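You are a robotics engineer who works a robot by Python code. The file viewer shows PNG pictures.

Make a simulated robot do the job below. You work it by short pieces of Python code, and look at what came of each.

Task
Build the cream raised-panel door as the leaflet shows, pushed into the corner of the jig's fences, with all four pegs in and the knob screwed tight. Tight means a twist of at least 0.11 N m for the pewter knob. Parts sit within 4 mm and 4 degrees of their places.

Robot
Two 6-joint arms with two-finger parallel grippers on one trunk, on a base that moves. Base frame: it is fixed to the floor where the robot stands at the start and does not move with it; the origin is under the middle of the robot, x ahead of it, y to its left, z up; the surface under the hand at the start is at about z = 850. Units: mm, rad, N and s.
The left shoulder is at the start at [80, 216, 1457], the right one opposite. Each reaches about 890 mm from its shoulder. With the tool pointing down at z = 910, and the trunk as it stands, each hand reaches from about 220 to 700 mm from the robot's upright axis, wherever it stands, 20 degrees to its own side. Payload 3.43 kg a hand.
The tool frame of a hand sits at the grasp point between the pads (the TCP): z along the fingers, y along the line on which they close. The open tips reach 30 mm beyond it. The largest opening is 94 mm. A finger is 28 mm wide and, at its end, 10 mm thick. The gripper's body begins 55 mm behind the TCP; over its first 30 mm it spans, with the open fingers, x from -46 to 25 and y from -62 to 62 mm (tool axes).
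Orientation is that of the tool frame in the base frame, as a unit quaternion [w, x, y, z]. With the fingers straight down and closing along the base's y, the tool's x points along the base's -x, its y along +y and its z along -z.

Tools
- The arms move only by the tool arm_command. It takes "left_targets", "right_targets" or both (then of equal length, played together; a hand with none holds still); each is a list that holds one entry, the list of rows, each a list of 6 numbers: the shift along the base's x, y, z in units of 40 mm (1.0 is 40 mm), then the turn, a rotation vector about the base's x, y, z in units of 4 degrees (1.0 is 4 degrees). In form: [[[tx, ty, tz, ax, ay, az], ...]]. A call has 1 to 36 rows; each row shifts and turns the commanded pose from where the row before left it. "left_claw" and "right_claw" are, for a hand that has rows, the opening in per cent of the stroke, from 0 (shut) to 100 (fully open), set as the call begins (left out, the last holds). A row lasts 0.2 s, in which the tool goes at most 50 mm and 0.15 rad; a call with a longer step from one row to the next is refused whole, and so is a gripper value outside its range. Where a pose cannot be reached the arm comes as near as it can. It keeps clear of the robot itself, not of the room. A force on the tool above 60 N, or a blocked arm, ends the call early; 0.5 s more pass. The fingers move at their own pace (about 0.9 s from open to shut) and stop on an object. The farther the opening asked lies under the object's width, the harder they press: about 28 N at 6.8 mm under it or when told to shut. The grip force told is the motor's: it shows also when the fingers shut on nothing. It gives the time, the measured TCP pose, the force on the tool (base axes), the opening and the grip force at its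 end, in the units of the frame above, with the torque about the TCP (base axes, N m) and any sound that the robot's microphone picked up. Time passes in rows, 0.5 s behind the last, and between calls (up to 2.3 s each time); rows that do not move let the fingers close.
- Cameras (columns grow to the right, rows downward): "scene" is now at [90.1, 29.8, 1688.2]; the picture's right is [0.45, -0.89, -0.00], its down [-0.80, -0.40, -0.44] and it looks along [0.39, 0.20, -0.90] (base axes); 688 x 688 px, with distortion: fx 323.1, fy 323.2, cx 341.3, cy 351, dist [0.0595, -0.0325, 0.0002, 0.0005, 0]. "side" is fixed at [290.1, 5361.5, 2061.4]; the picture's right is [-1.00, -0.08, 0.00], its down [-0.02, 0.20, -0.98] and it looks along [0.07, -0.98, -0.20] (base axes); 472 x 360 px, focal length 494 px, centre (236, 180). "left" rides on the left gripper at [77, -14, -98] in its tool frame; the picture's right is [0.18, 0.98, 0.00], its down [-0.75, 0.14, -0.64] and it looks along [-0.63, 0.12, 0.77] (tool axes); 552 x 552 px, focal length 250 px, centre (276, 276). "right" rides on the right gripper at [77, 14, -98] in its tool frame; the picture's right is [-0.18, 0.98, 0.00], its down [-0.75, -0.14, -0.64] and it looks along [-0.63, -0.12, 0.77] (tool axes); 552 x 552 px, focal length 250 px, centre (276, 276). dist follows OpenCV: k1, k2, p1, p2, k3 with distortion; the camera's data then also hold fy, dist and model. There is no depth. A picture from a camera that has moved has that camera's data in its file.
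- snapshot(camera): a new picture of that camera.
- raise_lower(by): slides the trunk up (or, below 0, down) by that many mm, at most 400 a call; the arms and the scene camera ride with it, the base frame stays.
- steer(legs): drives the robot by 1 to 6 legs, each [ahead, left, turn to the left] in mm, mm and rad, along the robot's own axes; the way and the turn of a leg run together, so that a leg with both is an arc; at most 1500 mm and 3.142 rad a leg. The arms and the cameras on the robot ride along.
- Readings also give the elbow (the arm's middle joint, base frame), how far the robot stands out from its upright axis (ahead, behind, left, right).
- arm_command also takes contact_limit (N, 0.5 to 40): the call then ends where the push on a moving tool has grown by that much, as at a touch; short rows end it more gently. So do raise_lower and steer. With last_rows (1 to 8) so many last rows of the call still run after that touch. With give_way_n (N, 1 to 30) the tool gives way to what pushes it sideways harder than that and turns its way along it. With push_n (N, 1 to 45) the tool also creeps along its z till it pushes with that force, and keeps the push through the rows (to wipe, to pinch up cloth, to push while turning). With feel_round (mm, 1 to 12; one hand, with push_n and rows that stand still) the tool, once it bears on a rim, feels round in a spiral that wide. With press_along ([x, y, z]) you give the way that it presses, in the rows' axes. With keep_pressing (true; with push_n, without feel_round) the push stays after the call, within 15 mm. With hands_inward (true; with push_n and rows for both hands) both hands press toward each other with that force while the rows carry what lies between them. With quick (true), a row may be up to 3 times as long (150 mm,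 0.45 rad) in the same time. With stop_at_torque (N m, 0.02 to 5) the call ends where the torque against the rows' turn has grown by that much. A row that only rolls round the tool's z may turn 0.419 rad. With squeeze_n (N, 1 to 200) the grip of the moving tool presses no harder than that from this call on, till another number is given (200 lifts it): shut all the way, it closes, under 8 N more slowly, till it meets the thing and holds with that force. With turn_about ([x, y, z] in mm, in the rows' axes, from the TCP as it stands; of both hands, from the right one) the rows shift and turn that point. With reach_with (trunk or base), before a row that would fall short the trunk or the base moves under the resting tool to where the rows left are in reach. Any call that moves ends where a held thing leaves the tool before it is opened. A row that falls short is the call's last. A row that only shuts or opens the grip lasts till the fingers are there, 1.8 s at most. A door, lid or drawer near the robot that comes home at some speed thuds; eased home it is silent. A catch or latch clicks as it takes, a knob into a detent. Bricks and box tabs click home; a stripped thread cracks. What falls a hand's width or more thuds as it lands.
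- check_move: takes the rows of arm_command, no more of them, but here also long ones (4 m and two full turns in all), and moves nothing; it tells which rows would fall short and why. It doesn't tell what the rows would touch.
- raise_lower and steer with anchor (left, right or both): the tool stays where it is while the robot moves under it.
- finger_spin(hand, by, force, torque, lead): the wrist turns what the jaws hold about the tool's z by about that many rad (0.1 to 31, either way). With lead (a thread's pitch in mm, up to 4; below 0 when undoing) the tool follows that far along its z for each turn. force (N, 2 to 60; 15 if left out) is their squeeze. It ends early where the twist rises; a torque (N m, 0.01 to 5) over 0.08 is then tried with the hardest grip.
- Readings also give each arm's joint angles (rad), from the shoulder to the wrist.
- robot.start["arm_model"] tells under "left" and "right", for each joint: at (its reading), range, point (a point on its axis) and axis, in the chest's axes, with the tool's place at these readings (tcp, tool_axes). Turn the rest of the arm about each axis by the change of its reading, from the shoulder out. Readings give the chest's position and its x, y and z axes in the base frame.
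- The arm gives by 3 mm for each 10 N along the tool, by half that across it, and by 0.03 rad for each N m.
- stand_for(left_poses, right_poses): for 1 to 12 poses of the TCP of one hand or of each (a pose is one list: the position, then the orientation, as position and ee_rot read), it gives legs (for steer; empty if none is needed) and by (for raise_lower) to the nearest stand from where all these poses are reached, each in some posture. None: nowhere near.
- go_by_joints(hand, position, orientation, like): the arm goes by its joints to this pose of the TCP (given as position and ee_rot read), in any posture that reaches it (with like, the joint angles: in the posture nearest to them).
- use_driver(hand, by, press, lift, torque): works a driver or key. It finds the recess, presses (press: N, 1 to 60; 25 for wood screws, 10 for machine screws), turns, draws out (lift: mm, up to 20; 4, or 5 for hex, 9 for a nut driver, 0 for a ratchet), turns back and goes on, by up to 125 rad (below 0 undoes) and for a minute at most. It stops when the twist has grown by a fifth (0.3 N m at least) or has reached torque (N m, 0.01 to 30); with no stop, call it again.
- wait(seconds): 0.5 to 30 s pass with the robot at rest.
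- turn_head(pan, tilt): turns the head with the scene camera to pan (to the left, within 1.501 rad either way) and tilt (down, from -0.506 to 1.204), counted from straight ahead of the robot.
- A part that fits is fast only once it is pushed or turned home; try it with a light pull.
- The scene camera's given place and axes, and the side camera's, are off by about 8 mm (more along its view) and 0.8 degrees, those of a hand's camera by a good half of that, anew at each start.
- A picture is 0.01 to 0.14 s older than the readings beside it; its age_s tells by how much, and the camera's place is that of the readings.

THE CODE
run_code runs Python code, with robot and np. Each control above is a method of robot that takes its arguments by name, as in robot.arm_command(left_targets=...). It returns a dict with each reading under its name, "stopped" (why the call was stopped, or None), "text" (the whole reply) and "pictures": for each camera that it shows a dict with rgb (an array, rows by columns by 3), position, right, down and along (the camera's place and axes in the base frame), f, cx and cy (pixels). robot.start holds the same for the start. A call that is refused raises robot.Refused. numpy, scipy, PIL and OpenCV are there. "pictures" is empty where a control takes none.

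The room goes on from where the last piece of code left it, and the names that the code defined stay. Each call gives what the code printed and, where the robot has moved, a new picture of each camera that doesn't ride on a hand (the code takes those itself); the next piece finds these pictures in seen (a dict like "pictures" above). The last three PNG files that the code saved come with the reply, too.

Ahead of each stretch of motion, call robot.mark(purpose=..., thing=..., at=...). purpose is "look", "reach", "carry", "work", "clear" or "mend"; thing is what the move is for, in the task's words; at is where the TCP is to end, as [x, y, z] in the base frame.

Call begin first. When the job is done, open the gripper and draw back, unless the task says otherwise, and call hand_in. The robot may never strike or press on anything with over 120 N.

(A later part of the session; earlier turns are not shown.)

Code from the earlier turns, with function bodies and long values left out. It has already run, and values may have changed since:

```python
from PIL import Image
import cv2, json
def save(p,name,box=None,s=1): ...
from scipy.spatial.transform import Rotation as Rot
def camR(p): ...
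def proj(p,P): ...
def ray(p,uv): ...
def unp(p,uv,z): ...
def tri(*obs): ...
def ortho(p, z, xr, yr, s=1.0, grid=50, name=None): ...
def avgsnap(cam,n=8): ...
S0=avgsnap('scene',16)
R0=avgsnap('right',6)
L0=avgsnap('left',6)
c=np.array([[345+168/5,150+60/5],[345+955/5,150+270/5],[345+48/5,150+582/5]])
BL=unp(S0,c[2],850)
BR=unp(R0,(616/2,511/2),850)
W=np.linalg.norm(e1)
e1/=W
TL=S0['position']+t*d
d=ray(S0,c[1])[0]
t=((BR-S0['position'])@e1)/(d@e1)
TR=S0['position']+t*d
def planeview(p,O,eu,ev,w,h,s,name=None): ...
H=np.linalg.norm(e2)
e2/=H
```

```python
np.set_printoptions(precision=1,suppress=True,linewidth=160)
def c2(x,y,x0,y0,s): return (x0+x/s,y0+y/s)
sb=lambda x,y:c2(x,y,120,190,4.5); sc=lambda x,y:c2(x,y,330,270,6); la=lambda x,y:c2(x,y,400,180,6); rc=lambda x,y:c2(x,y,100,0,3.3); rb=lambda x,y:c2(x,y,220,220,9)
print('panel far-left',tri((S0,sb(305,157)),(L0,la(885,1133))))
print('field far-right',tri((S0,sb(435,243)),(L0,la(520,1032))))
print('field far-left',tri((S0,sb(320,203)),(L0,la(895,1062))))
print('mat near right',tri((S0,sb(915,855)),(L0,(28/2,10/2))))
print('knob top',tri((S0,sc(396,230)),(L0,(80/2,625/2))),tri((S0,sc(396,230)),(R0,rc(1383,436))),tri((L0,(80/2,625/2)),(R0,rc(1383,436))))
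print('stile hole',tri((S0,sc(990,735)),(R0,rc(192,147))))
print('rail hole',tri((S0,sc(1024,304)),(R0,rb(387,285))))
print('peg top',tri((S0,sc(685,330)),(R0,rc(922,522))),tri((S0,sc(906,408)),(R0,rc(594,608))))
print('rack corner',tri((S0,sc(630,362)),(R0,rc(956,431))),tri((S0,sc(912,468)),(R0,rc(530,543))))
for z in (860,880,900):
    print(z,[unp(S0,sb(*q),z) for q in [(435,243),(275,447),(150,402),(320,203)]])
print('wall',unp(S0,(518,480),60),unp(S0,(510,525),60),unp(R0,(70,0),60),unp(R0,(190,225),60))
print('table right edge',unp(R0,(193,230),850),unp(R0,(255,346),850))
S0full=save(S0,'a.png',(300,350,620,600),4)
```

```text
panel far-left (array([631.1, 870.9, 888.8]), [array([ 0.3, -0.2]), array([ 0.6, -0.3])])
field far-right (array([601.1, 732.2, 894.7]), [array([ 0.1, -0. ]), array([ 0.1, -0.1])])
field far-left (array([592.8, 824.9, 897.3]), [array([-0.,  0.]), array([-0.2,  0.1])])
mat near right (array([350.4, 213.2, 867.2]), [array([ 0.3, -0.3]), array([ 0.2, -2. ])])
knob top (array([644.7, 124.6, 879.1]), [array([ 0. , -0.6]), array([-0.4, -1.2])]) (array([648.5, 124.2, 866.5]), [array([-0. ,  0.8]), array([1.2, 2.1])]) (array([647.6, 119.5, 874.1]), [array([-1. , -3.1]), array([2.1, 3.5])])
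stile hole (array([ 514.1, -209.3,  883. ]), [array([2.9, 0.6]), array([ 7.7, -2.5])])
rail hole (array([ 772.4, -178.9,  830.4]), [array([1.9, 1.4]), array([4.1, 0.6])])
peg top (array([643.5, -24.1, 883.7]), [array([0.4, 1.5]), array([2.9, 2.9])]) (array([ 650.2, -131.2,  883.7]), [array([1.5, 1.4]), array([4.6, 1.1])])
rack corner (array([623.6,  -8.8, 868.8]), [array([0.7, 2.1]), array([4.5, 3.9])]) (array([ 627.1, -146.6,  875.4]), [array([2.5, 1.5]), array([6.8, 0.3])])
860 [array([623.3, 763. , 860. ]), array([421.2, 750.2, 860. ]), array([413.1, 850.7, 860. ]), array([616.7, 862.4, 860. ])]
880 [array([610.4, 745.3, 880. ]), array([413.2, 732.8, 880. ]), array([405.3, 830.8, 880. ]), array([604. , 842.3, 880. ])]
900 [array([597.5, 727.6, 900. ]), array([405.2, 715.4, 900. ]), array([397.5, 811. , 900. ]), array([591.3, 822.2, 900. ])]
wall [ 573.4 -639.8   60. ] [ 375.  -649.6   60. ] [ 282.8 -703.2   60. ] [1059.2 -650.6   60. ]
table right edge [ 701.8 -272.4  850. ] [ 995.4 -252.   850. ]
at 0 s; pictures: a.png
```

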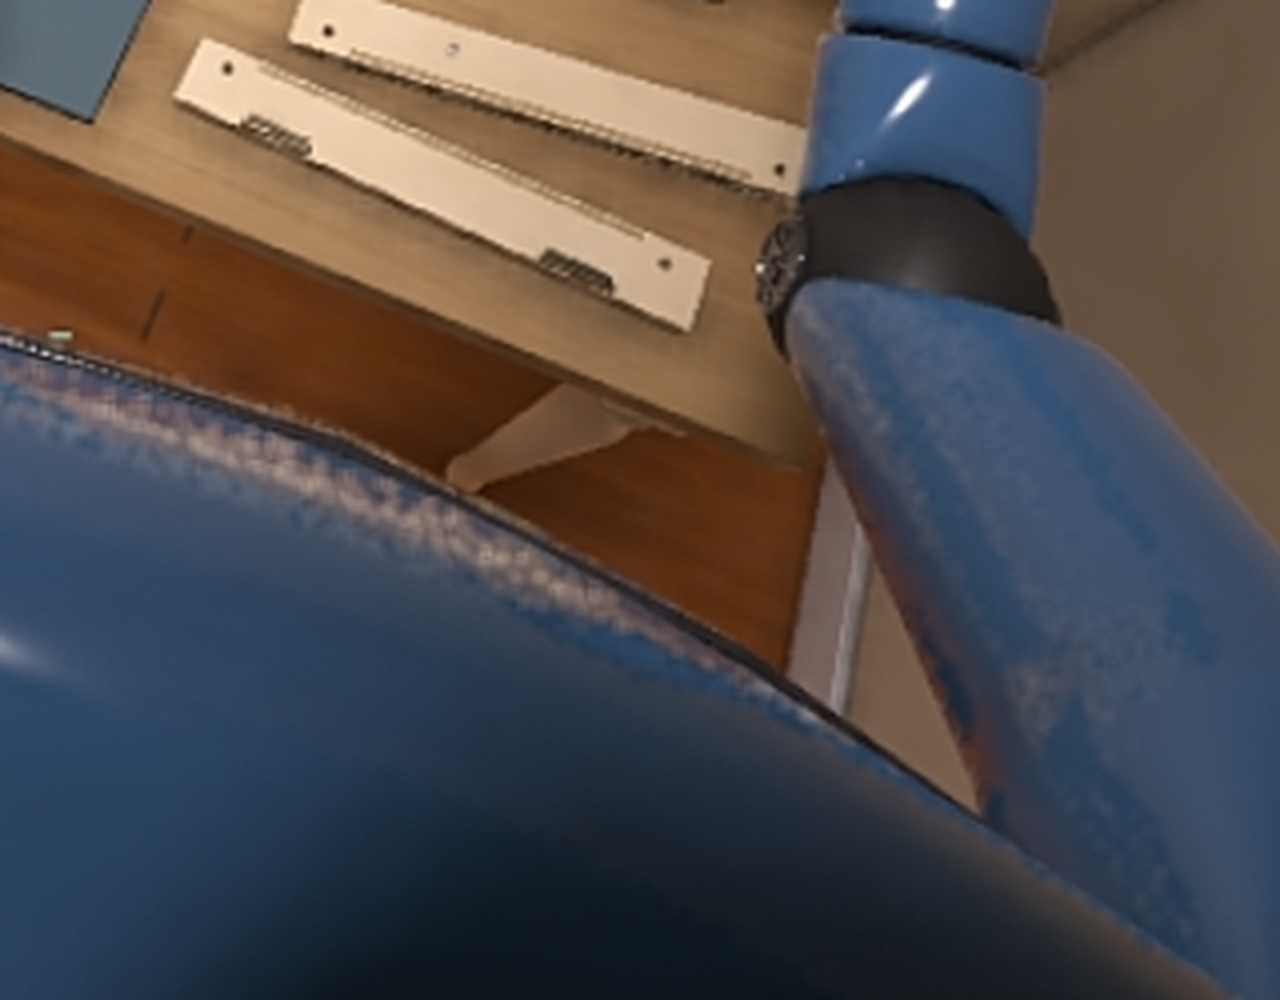

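```python
import pickle
RD=Rot.from_matrix(np.diag([-1.,1,-1]))
def ori(yaw=0,tilt=0,roll=0): # degrees; tilt>0: fingers point away from the camera side
    return Rot.from_euler('z',yaw,degrees=True)*Rot.from_euler('y',-tilt,degrees=True)*Rot.from_euler('x',roll,degrees=True)*RD
def q2R(q): return Rot.from_quat([q[1],q[2],q[3],q[0]])
def R2q(R): q=R.as_quat(); return [float(q[3]),float(q[0]),float(q[1]),float(q[2])]
ST=dict(robot.start)
def upd(r):
    for k,v in r.items():
        if k not in('pictures','text'): ST[k]=v
    return r
def pose(h): return np.array(ST[h+'_position'],float),q2R(ST[h+'_ee_rot'])
def ytr(R):
    e=(R*RD.inv()).as_euler('ZYX',degrees=True); return np.array([e[0],-e[1],e[2]])
def show(r=None,hs=('left','right')):
    if r is not None: print('t',r.get('t'),'stopped:',r.get('stopped'), {k:v for k,v in r.items() if k not in robot.start and k!='text'})
    for h in hs:
        p,R=pose(h); print(h,p,'ytr',np.round(ytr(R),2).tolist(),'F',ST[h+'_force'],'T',ST[h+'_ft_torque'],'w',ST[h+'_grip_width'],'ff',ST[h+'_finger_force'],'q',ST[h+'_joint angles'])
    print('chest',ST['chest position'],'out',ST['stands out'])
def mkpath(p0,R0_,wps,vmax=35.,wmax=0.12,n=None,blend=True):
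    # wps: list of (pos,Rot). Rounded corners, eased ends.
    P=[np.array(p0,float)]+[np.array(w[0],float) for w in wps]; Rs=[R0_]+[w[1] for w in wps]
    D=[np.r_[P[i+1]-P[i],(Rs[i+1]*Rs[i].inv()).as_rotvec()] for i in range(len(wps))]
    L=np.array([max(np.linalg.norm(d[:3])/vmax,np.linalg.norm(d[3:])/wmax,1e-3) for d in D]); T=L.sum()
    if n is None: n=int(np.ceil(T+1.5)) if T>1 else 2
    prof=np.ones(n)
    if n>=4: prof[0]=prof[-1]=0.45
    if n>=8: prof[0]=prof[-1]=0.35; prof[1]=prof[-2]=0.8
    s=np.r_[0,np.cumsum(prof)]/prof.sum()*T; cs=np.r_[0,np.cumsum(L)]
    def at(t):
        t=min(max(t,0),T); i=min(np.searchsorted(cs,t,'right')-1,len(L)-1); f=(t-cs[i])/L[i]
        return P[i]+f*D[i][:3],Rot.from_rotvec(f*D[i][3:])*Rs[i]
    out=[]
    for t in s:
        p,R=at(t); w=min(0.8,t,T-t) if blend else 0
        if w>0: p=(at(t-w)[0]+2*p+at(t+w)[0])/4
        out.append((p,R))
    return [ (np.r_[(b[0]-a[0])/40,np.degrees((b[1]*a[1].inv()).as_rotvec())/4]).tolist() for a,b in zip(out[:-1],out[1:])]
def rows_for(left=None,right=None,n=None,**kw):
    d={h:w for h,w in(('left',left),('right',right)) if w is not None}
    if n is None: n=max(len(mkpath(*pose(h),w,**kw)) for h,w in d.items())
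    return {h+'_targets':[mkpath(*pose(h),w,n=n,**kw)] for h,w in d.items()}
def chk(left=None,right=None,**kw):
    print(robot.check_move(**rows_for(left,right,**kw))['text'])
LOG=[]
def go(left=None,right=None,n=None,vmax=35.,wmax=0.12,hold=0,pre=0,blend=True,quiet=False,**kw):
    a=rows_for(left,right,n=n,vmax=vmax,wmax=wmax,blend=blend)
    for k in a: a[k]=[[[0.]*6]*pre+a[k][0]+[[0.]*6]*hold]
    r=upd(robot.arm_command(**a,**kw)); LOG.append(r['text'])
    if not quiet: show(r,[k.split('_')[0] for k in a])
    return r
PICS={}
def snap(cam,key,n=4):
    p=avgsnap(cam,n); p['cam']=cam
    if cam!='scene': p['tcp']=pose(cam)
    PICS[key]=p; return p
for k,p,c in(('S0',S0,'scene'),('L0',L0,'left'),('R0',R0,'right')):
    p['cam']=c; PICS[k]=p
    if c!='scene': p['tcp']=pose(c)
C=unp(S0,[sc(125,535),sc(80,622),sc(855,975),sc(885,872)],870);print(C,C.mean(0))
chk(right=[((495,-60,1005),ori(-40)),((415,-5,960),ori(-90)),((415,-5,885),ori(-90))])
```

```text
[[ 437.2  173.3  870. ]
 [ 389.   172.7  870. ]
 [ 391.9 -183.5  870. ]
 [ 439.6 -182.6  870. ]] [414.4  -5.1 870. ]
every row is in reach
at 0 s; pictures: scene, side
```

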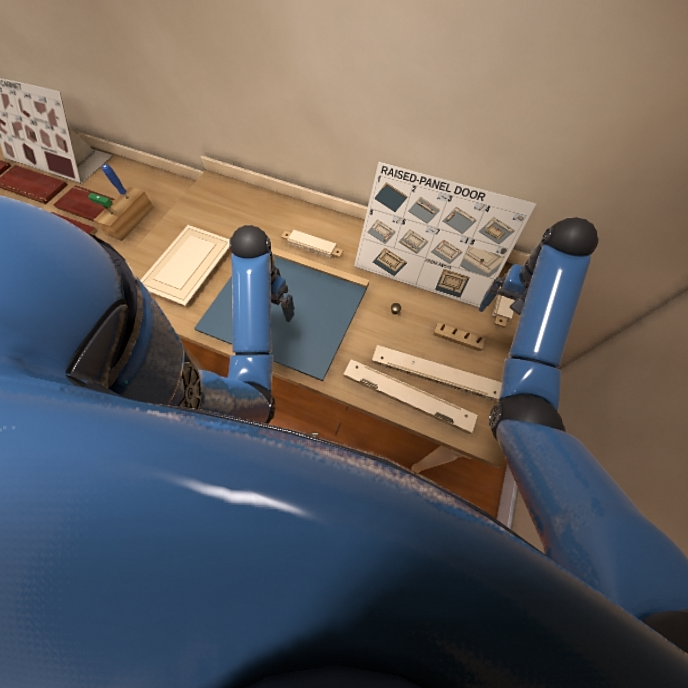

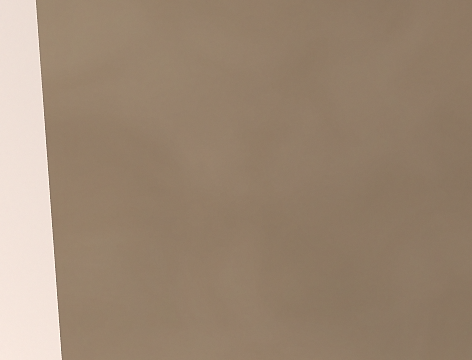

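```python
robot.mark(purpose='reach',thing='hinge stile',at=[414,-5,885])
go(right=[((470,-45,995),ori(-35))],right_claw=80)
R1=snap('right','R1'); save(R1,'a.png',s=2)
S1=snap('scene','S1')
```

```text
t 2.1 stopped: None {"right joints allow a turn about the tool's z of": [1.92, -4.014]}
right [469.4 -47.  997.2] ytr [-35.02, -0.0, 0.0] F [1.2, -0.5, -0.2] T [-0.01, 0.03, -0.03] w 75.0 ff 0.1 q [-0.408, 0.227, 0.0, 1.742, -0.002, -1.969, 1.019]
chest [0.3, 0.2, 1457.3] out [521.0, 332.0, 458.0, 307.0]
at 2 s; pictures: scene, side, a.png
```

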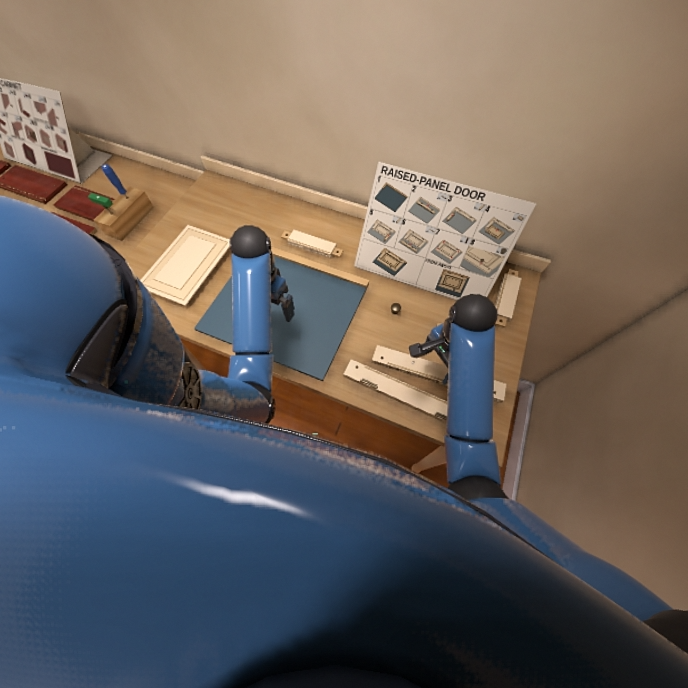

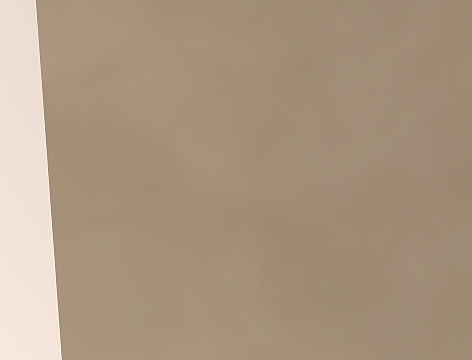

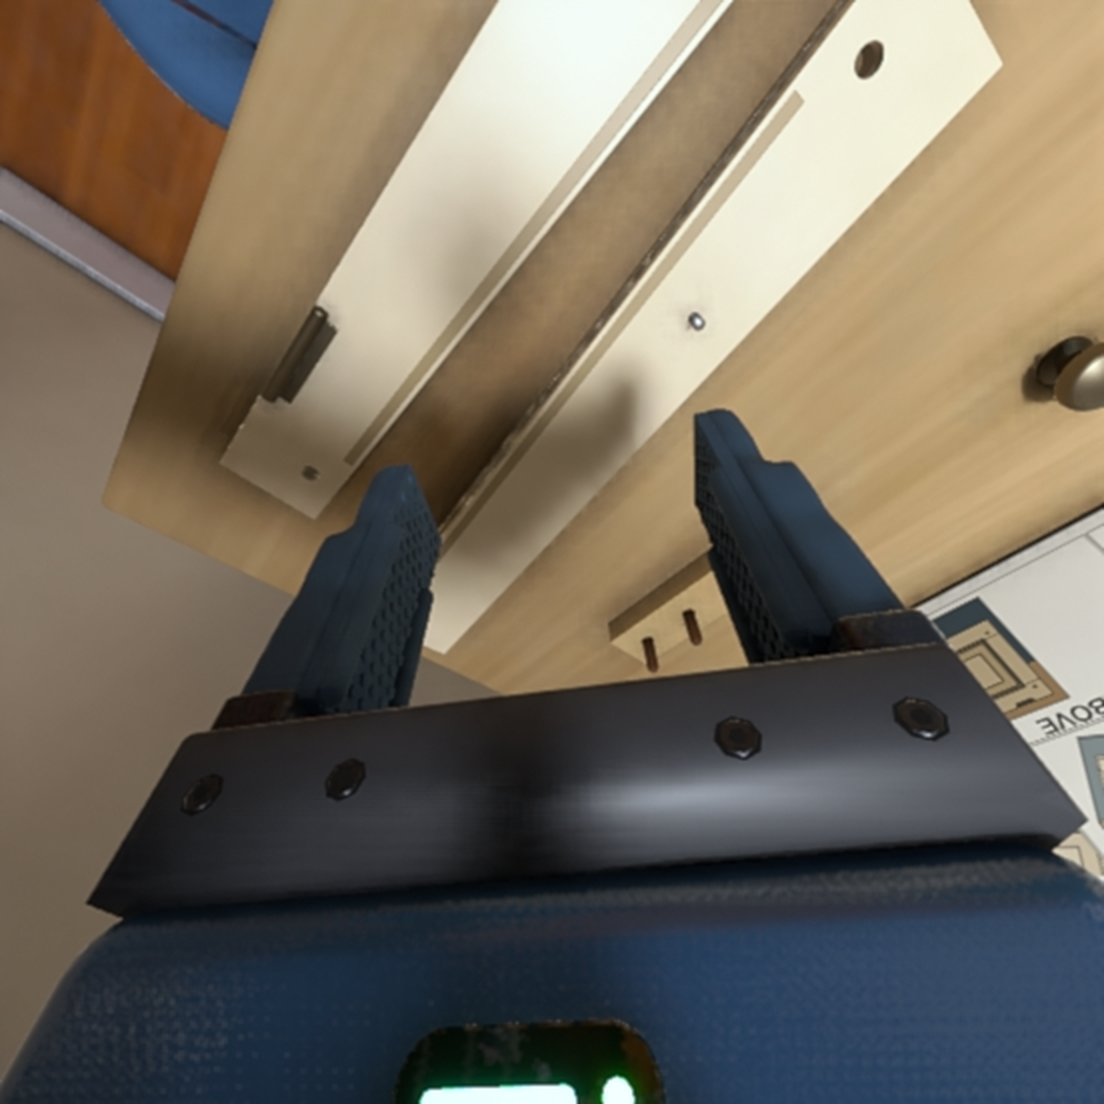

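```python
np.set_printoptions(precision=2,suppress=True,linewidth=160)
def camtool(p):
    t,R=p['tcp']; return R.inv().apply(p['position']-t), camR(p)@R.as_matrix()
for k in('R0','R1','L0'):
    a,b=camtool(PICS[k]); print(k,a,np.round(b,4).tolist())
print(LOG[-1])
for i in range(3):
    q=robot.snapshot(camera='right')['pictures']['right']; print(q['position'],q['along'].tolist())
AM=robot.start['arm_model']
def fk(h,q=None,st=None):
    st=st or ST; m=AM[h]; q=st[h+'_joint angles'] if q is None else q
    p=np.array(m['tcp'],float); R=Rot.from_matrix(np.array(m['tool_axes']).T)
    for i in range(6,-1,-1):
        ax=np.array(m['axis'][i],float)
        if np.linalg.norm(ax)<0.5: continue
        Ri=Rot.from_rotvec(ax/np.linalg.norm(ax)*(q[i]-m['at'][i])); o=np.array(m['point'][i])
        p=o+Ri.apply(p-o); R=Ri*R
    Rc=Rot.from_matrix(np.array(st['chest axes']).T)
    return np.array(st['chest position'])+Rc.apply(p),Rc*R
print(fk('right')[0],ytr(fk('right')[1]),fk('right',st=robot.start)[0],fk('left')[0],fk('left',st=robot.start)[0],ST['left_position'])
print(unp(R1,[(50,0),(65,35),(85,50),(112,64)],250))
print(unp(R1,[(50,0),(65,35),(85,50),(112,64)],100))
```

```text
R0 [ 77.77  13.56 -95.6 ] [[-0.1854, 0.9827, 0.0009], [-0.7528, -0.1413, -0.6429], [-0.6316, -0.1199, 0.766]]
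R1 [ 77.11  15.07 -95.4 ] [[-0.1836, 0.983, 0.0017], [-0.7531, -0.1395, -0.6429], [-0.6317, -0.1194, 0.7659]]
L0 [ 76.5 -16.2 -98. ] [[0.1839, 0.9829, -0.0008], [-0.7534, 0.1404, -0.6424], [-0.6314, 0.1187, 0.7664]]
t: 2.1
left_position: [427.1, 396.4, 999.3]
left_ee_rot: [0.0, 0.0, 1.0, 0.0]
left_force: [0.2, 0.7, 0.2]
left_ft_torque: [-0.01, 0.02, 0.0]
left_grip_width: 93.9
left_finger_force: 0.2
left_joint angles: [0.478, 0.141, 0.0, 1.868, 0.0, -2.009, -0.478]
left_elbow: [159.4, 254.7, 1103.3]
right_position: [469.4, -47.0, 997.2]
right_ee_rot: [0.0, 0.301, 0.954, 0.0]
right_force: [1.2, -0.5, -0.2]
right_ft_torque: [-0.01, 0.03, -0.03]
right_grip_width: 75.0
right_finger_force: 0.1
right_joint angles: [-0.408, 0.227, 0.0, 1.742, -0.002, -1.969, 1.019]
right_elbow: [187.1, -168.2, 1112.4]
right joints allow a turn about the tool's z of: [1.92, -4.014]
trunk travel left (down, up): [-788.0, 52.0]
robot x, y, heading: [-3.8, 3.5, 0.001]
stands out: [521.0, 332.0, 458.0, 307.0]
chest position: [0.3, 0.2, 1457.3]
chest axes: [[1.0, 0.0, -0.0004], [0.0, 1.0, -0.0001], [0.0004, 0.0001, 1.0]]
head pan, tilt: [0.463, 1.115]
[ 414.9    9.6 1092.6] [0.4488, -0.4603, -0.7659]
[ 414.9    9.6 1092.6] [0.4488, -0.4603, -0.7659]
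[ 414.9    9.6 1092.6] [0.4488, -0.4603, -0.7659]
[469.92 -47.35 996.61] [-35.06   0.09  -0.05] [ 623.92 -136.05 1072.92] [ 426.89  395.46 1000.03] [ 426.6   395.32 1000.42] [427.1, 396.4, 999.3]
[[ -36.25 -270.25  250.  ]
 [   6.27 -309.43  250.  ]
 [  50.54 -304.03  250.  ]
 [ 109.53 -283.69  250.  ]]
[[-116.56 -320.07  100.  ]
 [ -66.47 -366.22  100.  ]
 [ -14.32 -359.86  100.  ]
 [  55.17 -335.9   100.  ]]
at 2 s; pictures: none, as the robot has not moved
```

```python
go(right=[((414,-5,950),ori(-90))])
R2=snap('right','R2'); save(R2,'a.png',s=2)
S2=snap('scene','S2'); print(camtool(R2)[0])
```

```text
t 4.5 stopped: None {"right joints allow a turn about the tool's z of": [0.873, -5.061]}
right [415.7  -3.4 946.8] ytr [-90.0, 0.08, -0.24] F [0.1, 0.4, -1.1] T [0.01, 0.02, 0.01] w 75.0 ff 0.1 q [-0.562, 0.124, 0.0, 1.724, 0.003, -1.85, 2.133]
chest [0.1, 0.2, 1457.3] out [480.0, 332.0, 458.0, 312.0]
[ 75.16  14.38 -98.37]
at 4 s; pictures: scene, side, a.png
```

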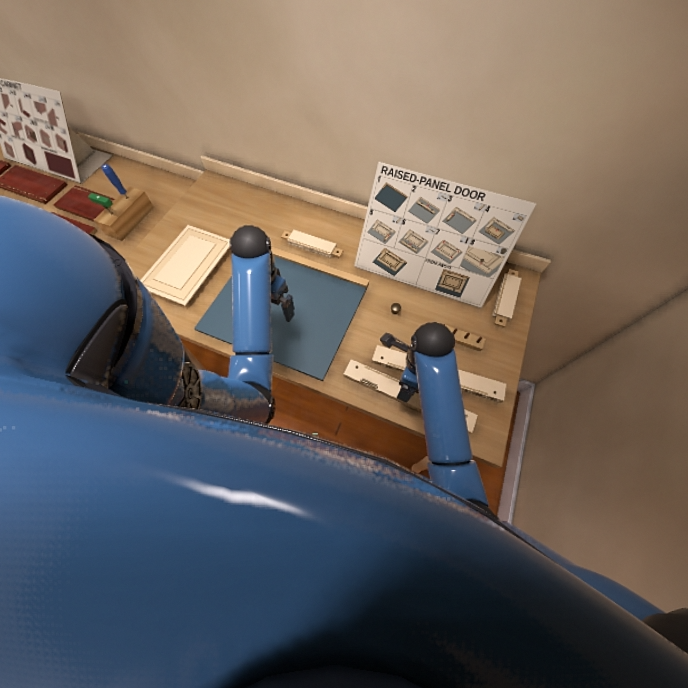

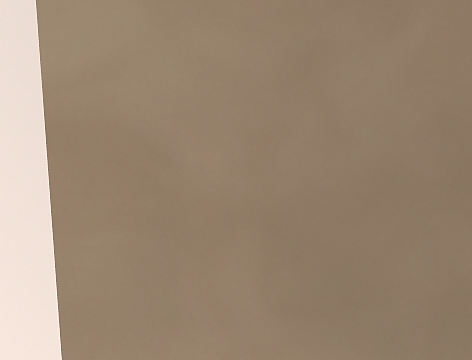

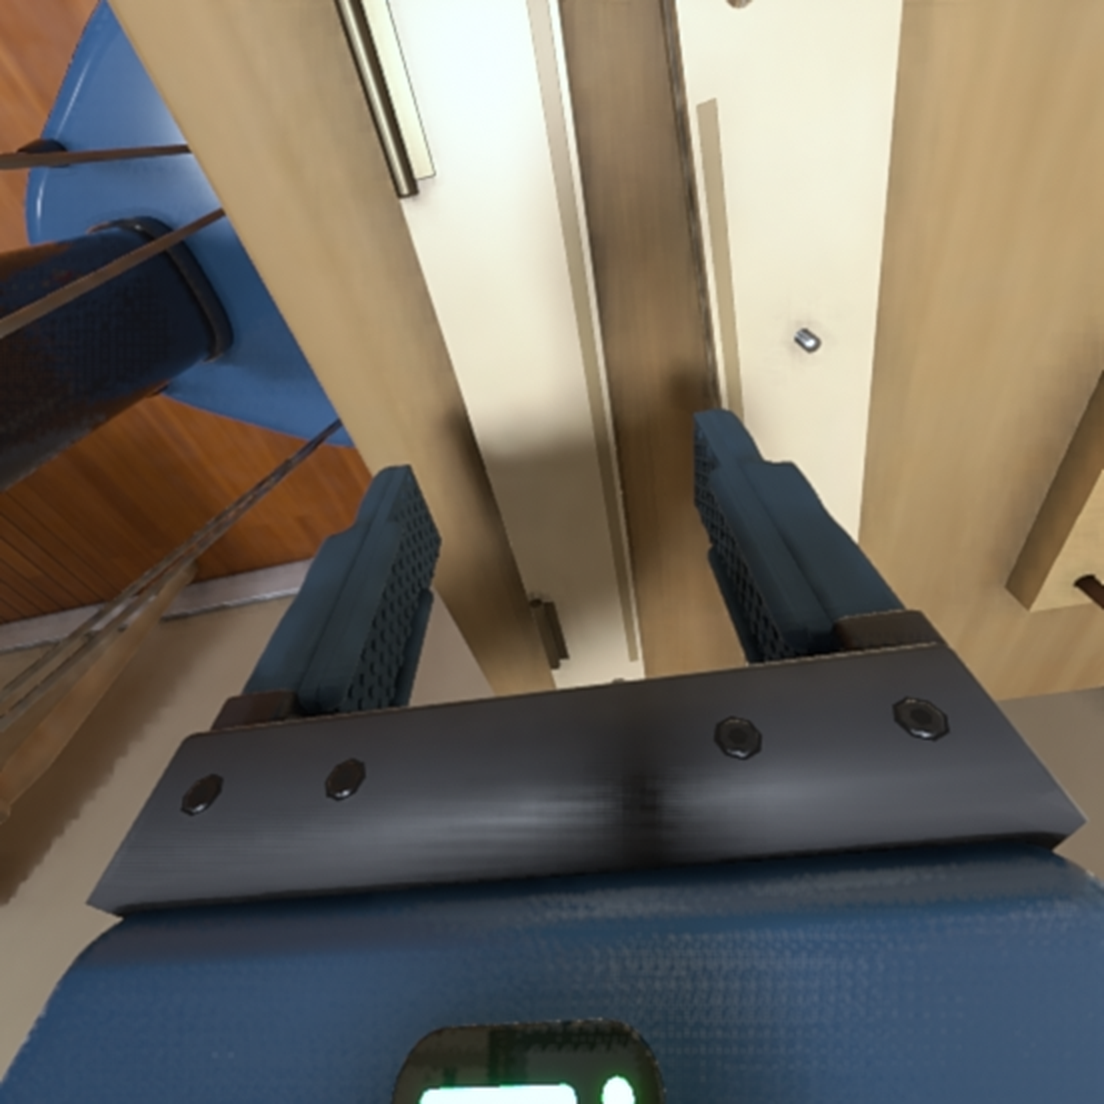

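```python
def h2(*q): return np.array(q,float)/2
def plane_of(p,a,b):
    d=ray(p,[a,b]); n=np.cross(d[0],d[1]); n/=np.linalg.norm(n); return n,n@p['position']
n1=plane_of(R1,h2(172,0),h2(255,45))
for nm,a,b in(('rod1',(0,161),(190,150)),('rod2',(0,328),(222,212)),('rod3',(150,585),(340,424)),('colL',(0,255),(90,235)),('colR',(0,490),(160,388))):
    n2=plane_of(R2,h2(*a),h2(*b))
    print(nm,'plane',n2[0],n2[1])
    for z in(200,500,850):
        print('   z',z,np.linalg.solve(np.array([n1[0],n2[0],[0,0,1]]),[n1[1],n2[1],z]), unp(R2,[h2(*a),h2(*b)],z).round().tolist())
print('base rim',unp(R2,[h2(105,0),h2(27,200),h2(30,240),h2(165,395),h2(350,447)],200))
save(R2,'a.png',(0,0,240,440),3.4)
ortho(R2,870,(340,680),(-200,130),3,grid=20,name='b.png');
ortho(R1,870,(340,680),(-260,170),3,grid=20,name='c.png');
```

```text
rod1 plane [-0.14 -0.99 -0.  ] -136.71554210909127
   z 200 [707.65  35.91 200.  ] [[-303.0, 181.0, 200.0], [-46.0, 144.0, 200.0]]
   z 500 [651.43  42.65 500.  ] [[-43.0, 142.0, 500.0], [123.0, 118.0, 500.0]]
   z 850 [585.83  50.51 850.  ] [[261.0, 97.0, 850.0], [321.0, 88.0, 850.0]]
rod2 plane [ 0.16 -0.98 -0.09] -99.47547634456596
   z 200 [1513.77  333.78  200.  ] [[-491.0, 0.0, 200.0], [-45.0, 74.0, 200.0]]
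   z 500 [1235.6   258.51  500.  ] [[-164.0, 26.0, 500.0], [124.0, 74.0, 500.0]]
   z 850 [911.07 170.69 850.  ] [[218.0, 55.0, 850.0], [321.0, 72.0, 850.0]]
rod3 plane [ 0.43 -0.9   0.12] 240.36748273875997
   z 200 [ 155.84 -168.    200.  ] [[-650.0, -551.0, 200.0], [-27.0, -255.0, 200.0]]
   z 500 [  50.46 -179.42  500.  ] [[-266.0, -330.0, 500.0], [135.0, -139.0, 500.0]]
   z 850 [ -72.49 -192.75  850.  ] [[181.0, -72.0, 850.0], [325.0, -4.0, 850.0]]
colL plane [-0.02 -1.   -0.  ] -80.56687046997376
   z 200 [790.04  66.35 200.  ] [[-400.0, 87.0, 200.0], [-250.0, 85.0, 200.0]]
   z 500 [718.22  67.33 500.  ] [[-105.0, 82.0, 500.0], [-8.0, 80.0, 500.0]]
   z 850 [634.44  68.47 850.  ] [[239.0, 75.0, 850.0], [274.0, 75.0, 850.0]]
colR plane [ 0.27 -0.96  0.  ] 49.8166142422363
   z 200 [1888.18  472.13  200.  ] [[-764.0, -262.0, 200.0], [-304.0, -135.0, 200.0]]
   z 500 [1604.32  394.76  500.  ] [[-340.0, -144.0, 500.0], [-43.0, -62.0, 500.0]]
   z 850 [1273.15  304.49  850.  ] [[155.0, -5.0, 850.0], [261.0, 24.0, 850.0]]
base rim [[ -55.52  282.23  200.  ]
 [-304.04  137.28  200.  ]
 [-340.3    95.57  200.  ]
 [-304.04 -147.87  200.  ]
 [ -29.57 -301.79  200.  ]]
at 4 s; pictures: a.png, b.png, c.png
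```

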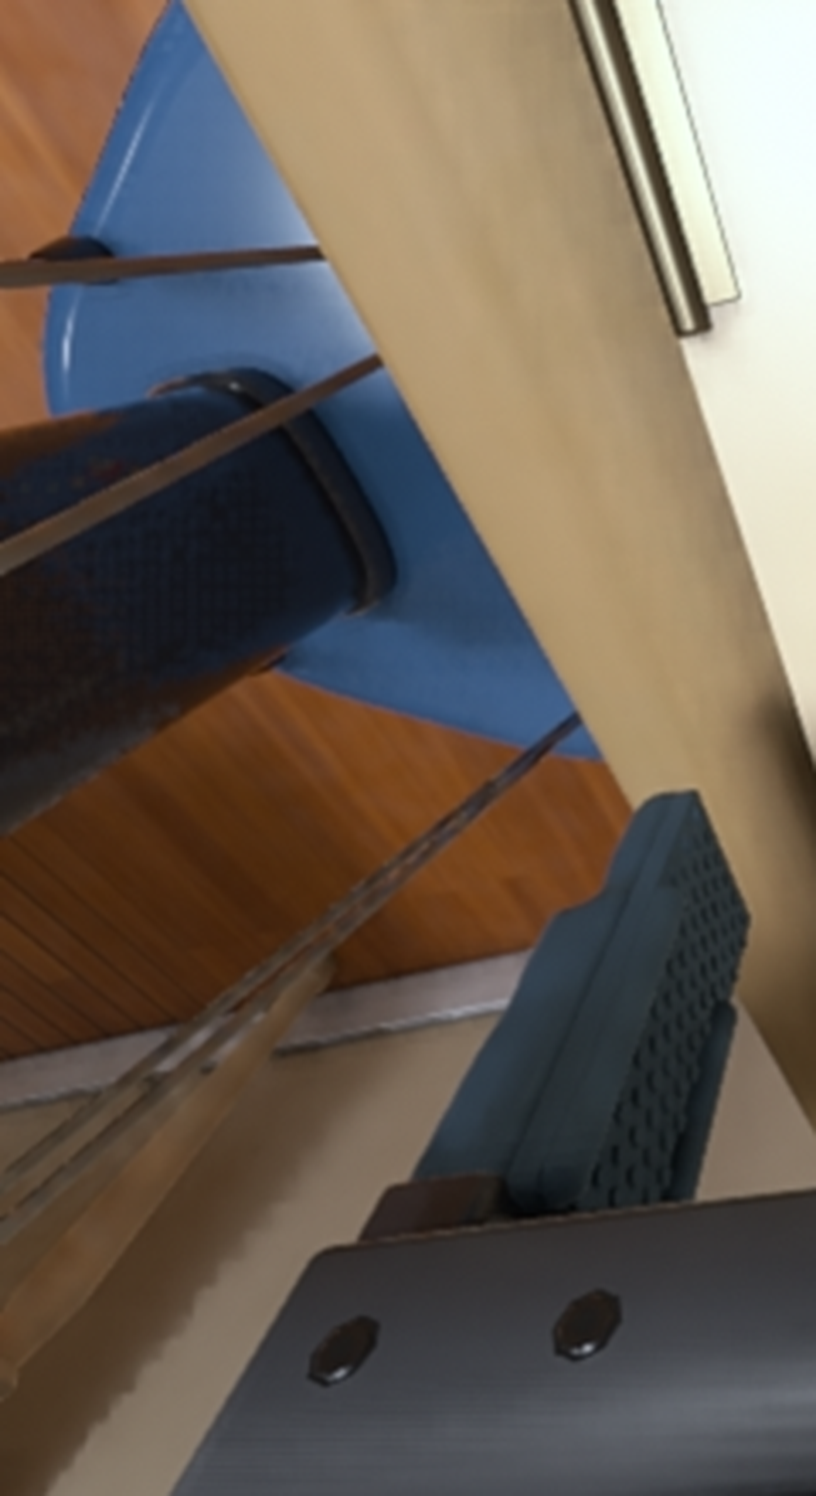

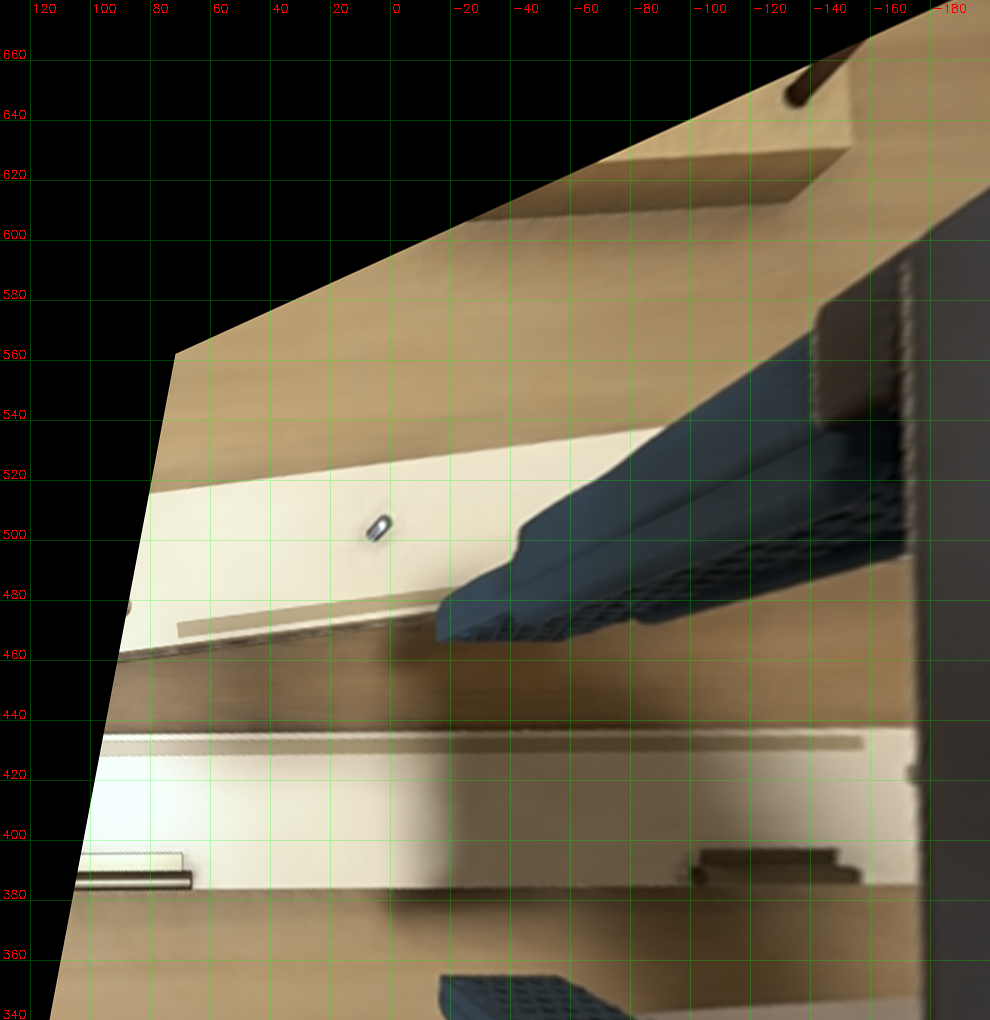

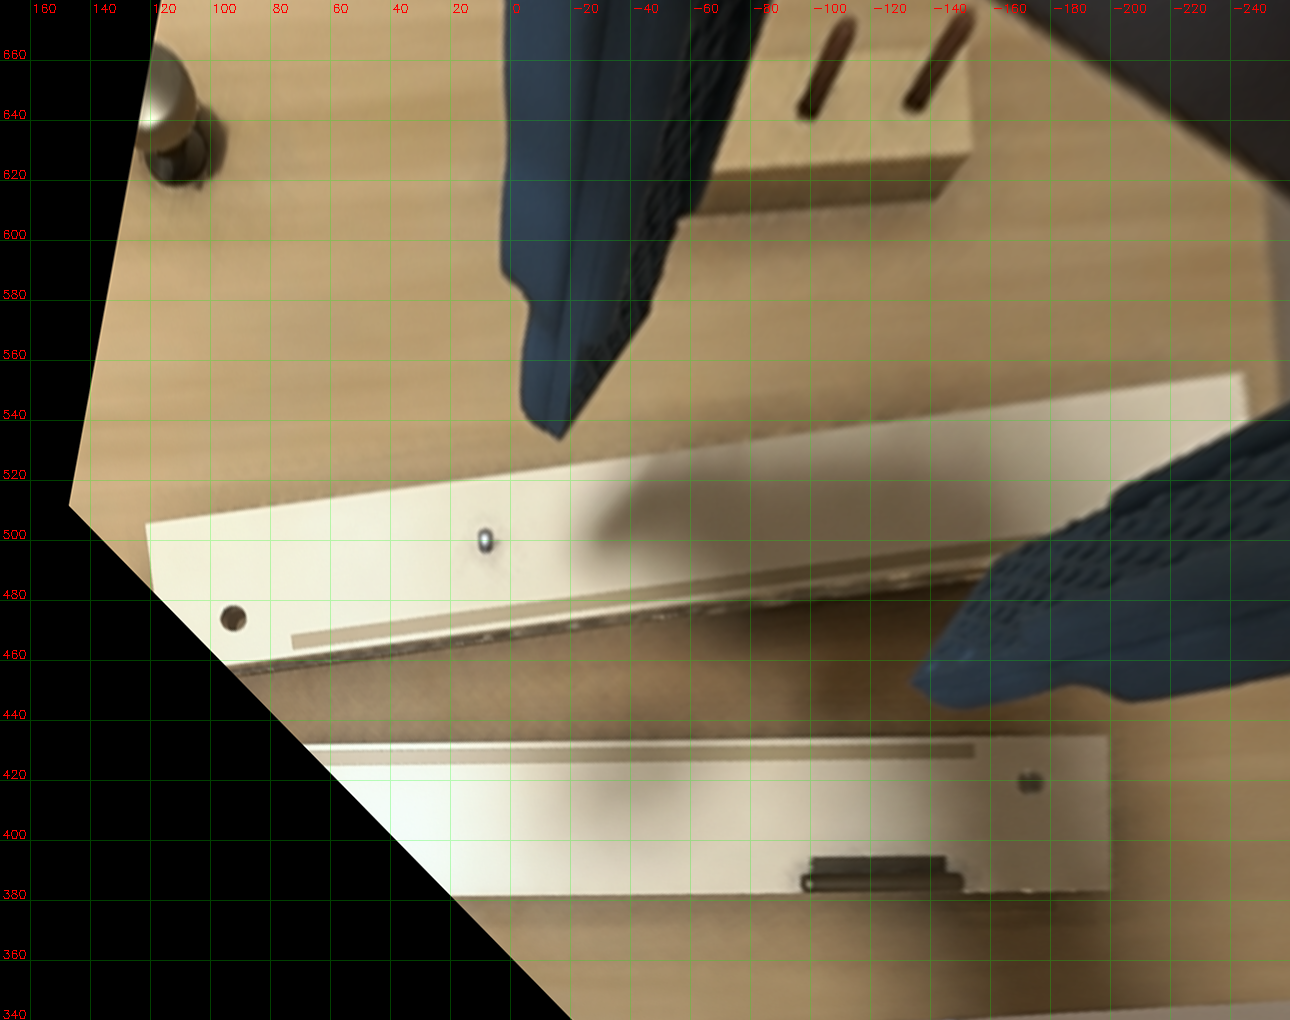

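```python
from scipy import ndimage as ndi
from scipy.optimize import least_squares
def gray(p):
    if 'g' not in p: p['g']=p['rgb'].astype(np.float32)
    return p['g']
def edgepts(p,a,b,w=3,n=None,sign=0,ch=None):
    # continuous pixel coords; returns subpixel edge points near segment a-b
    a=np.array(a,float);b=np.array(b,float);Ln=np.linalg.norm(b-a);t=(b-a)/Ln;nr=np.array([-t[1],t[0]])
    n=n or max(3,min(12,int(Ln/4)));G=gray(p);out=[];s=np.arange(-w-1,w+1.01,0.2)
    for f in (np.arange(n)+.5)/n:
        c=a+f*(b-a); hl=min(2,Ln/n/2)
        P=c[None,None]+s[:,None,None]*nr+np.linspace(-hl,hl,5)[None,:,None]*t
        if P.min()<1 or P.max()>G.shape[0]-1: continue
        V=np.stack([ndi.map_coordinates(G[...,k],[P[...,1]-.5,P[...,0]-.5],order=1).mean(1) for k in range(3)],1)
        D=ndi.gaussian_filter1d(V,3,axis=0,order=1,mode='nearest')
        m=np.linalg.norm(D,axis=1) if sign==0 else sign*(D.sum(1) if ch is None else D@np.array(ch,float))
        i=5+np.argmax(m[5:-5]); den=m[i-1]-2*m[i]+m[i+1]; d=0.5*(m[i-1]-m[i+1])/den if den<0 else 0
        out.append(c+(s[i]+np.clip(d,-1,1)*0.2)*nr)
    return np.array(out)
def patches(items,name,r=12,s=12,cols=5):
    tiles=[]
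    for key,uv,*lab in items:
        p=PICS[key]; x0=int(round(uv[0]))-r; y0=int(round(uv[1]))-r
        im=np.array(Image.fromarray(p['rgb']).crop((x0,y0,x0+2*r,y0+2*r)).resize((2*r*s,2*r*s),Image.BICUBIC))
        im=np.ascontiguousarray(im); c=(int((uv[0]-x0)*s),int((uv[1]-y0)*s))
        cv2.drawMarker(im,c,(255,0,0),cv2.MARKER_CROSS,2*s,1)
        cv2.putText(im,f"{key} {lab[0] if lab else ''} {uv[0]:.1f},{uv[1]:.1f}",(2,14),0,0.45,(0,255,0),1); tiles.append(im)
    while len(tiles)%cols: tiles.append(np.zeros_like(tiles[0]))
    Image.fromarray(np.vstack([np.hstack(tiles[i:i+cols]) for i in range(0,len(tiles),cols)])).save(name)
PT={ 'ksMouldL':{'R1':(402,50.5),'R2':(358,49)},
 'hsMouldR':{'R1':(172,230.5),'R2':(314.5,330.5)},
 'stud':{'R1':(349,161.5),'R2':(405.5,171.5)},
 'rackNR':{'R0':(260.7,164.5),'R1':(305.5,320),'R2':(515,305)},
 'rackNRb':{'R0':(261.5,160.5),'R1':(305,312),'R2':(503,293)},
 'peg4b':{'R0':(279.7,176.5),'R1':(324.5,321),'R2':(542,291)},
 'peg4t':{'R0':(280,184),'R1':(326.5,333)},
 'peg3t':{'R0':(311,175.5),'R1':(347.5,319.5)},
 'ksFR':{'R0':(157.7,102.5),'R1':(222,327)},
 'hingeR':{'R1':(169,164),'R2':(277,300.5)}}
patches([(k,uv,n) for n,d in PT.items() for k,uv in d.items()],'a.png')
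save(R0,'b.png',(150,190,420,370),5); save(R2,'c.png',(150,190,420,370),5)
```

```text
at 4 s; pictures: a.png, b.png, c.png
```

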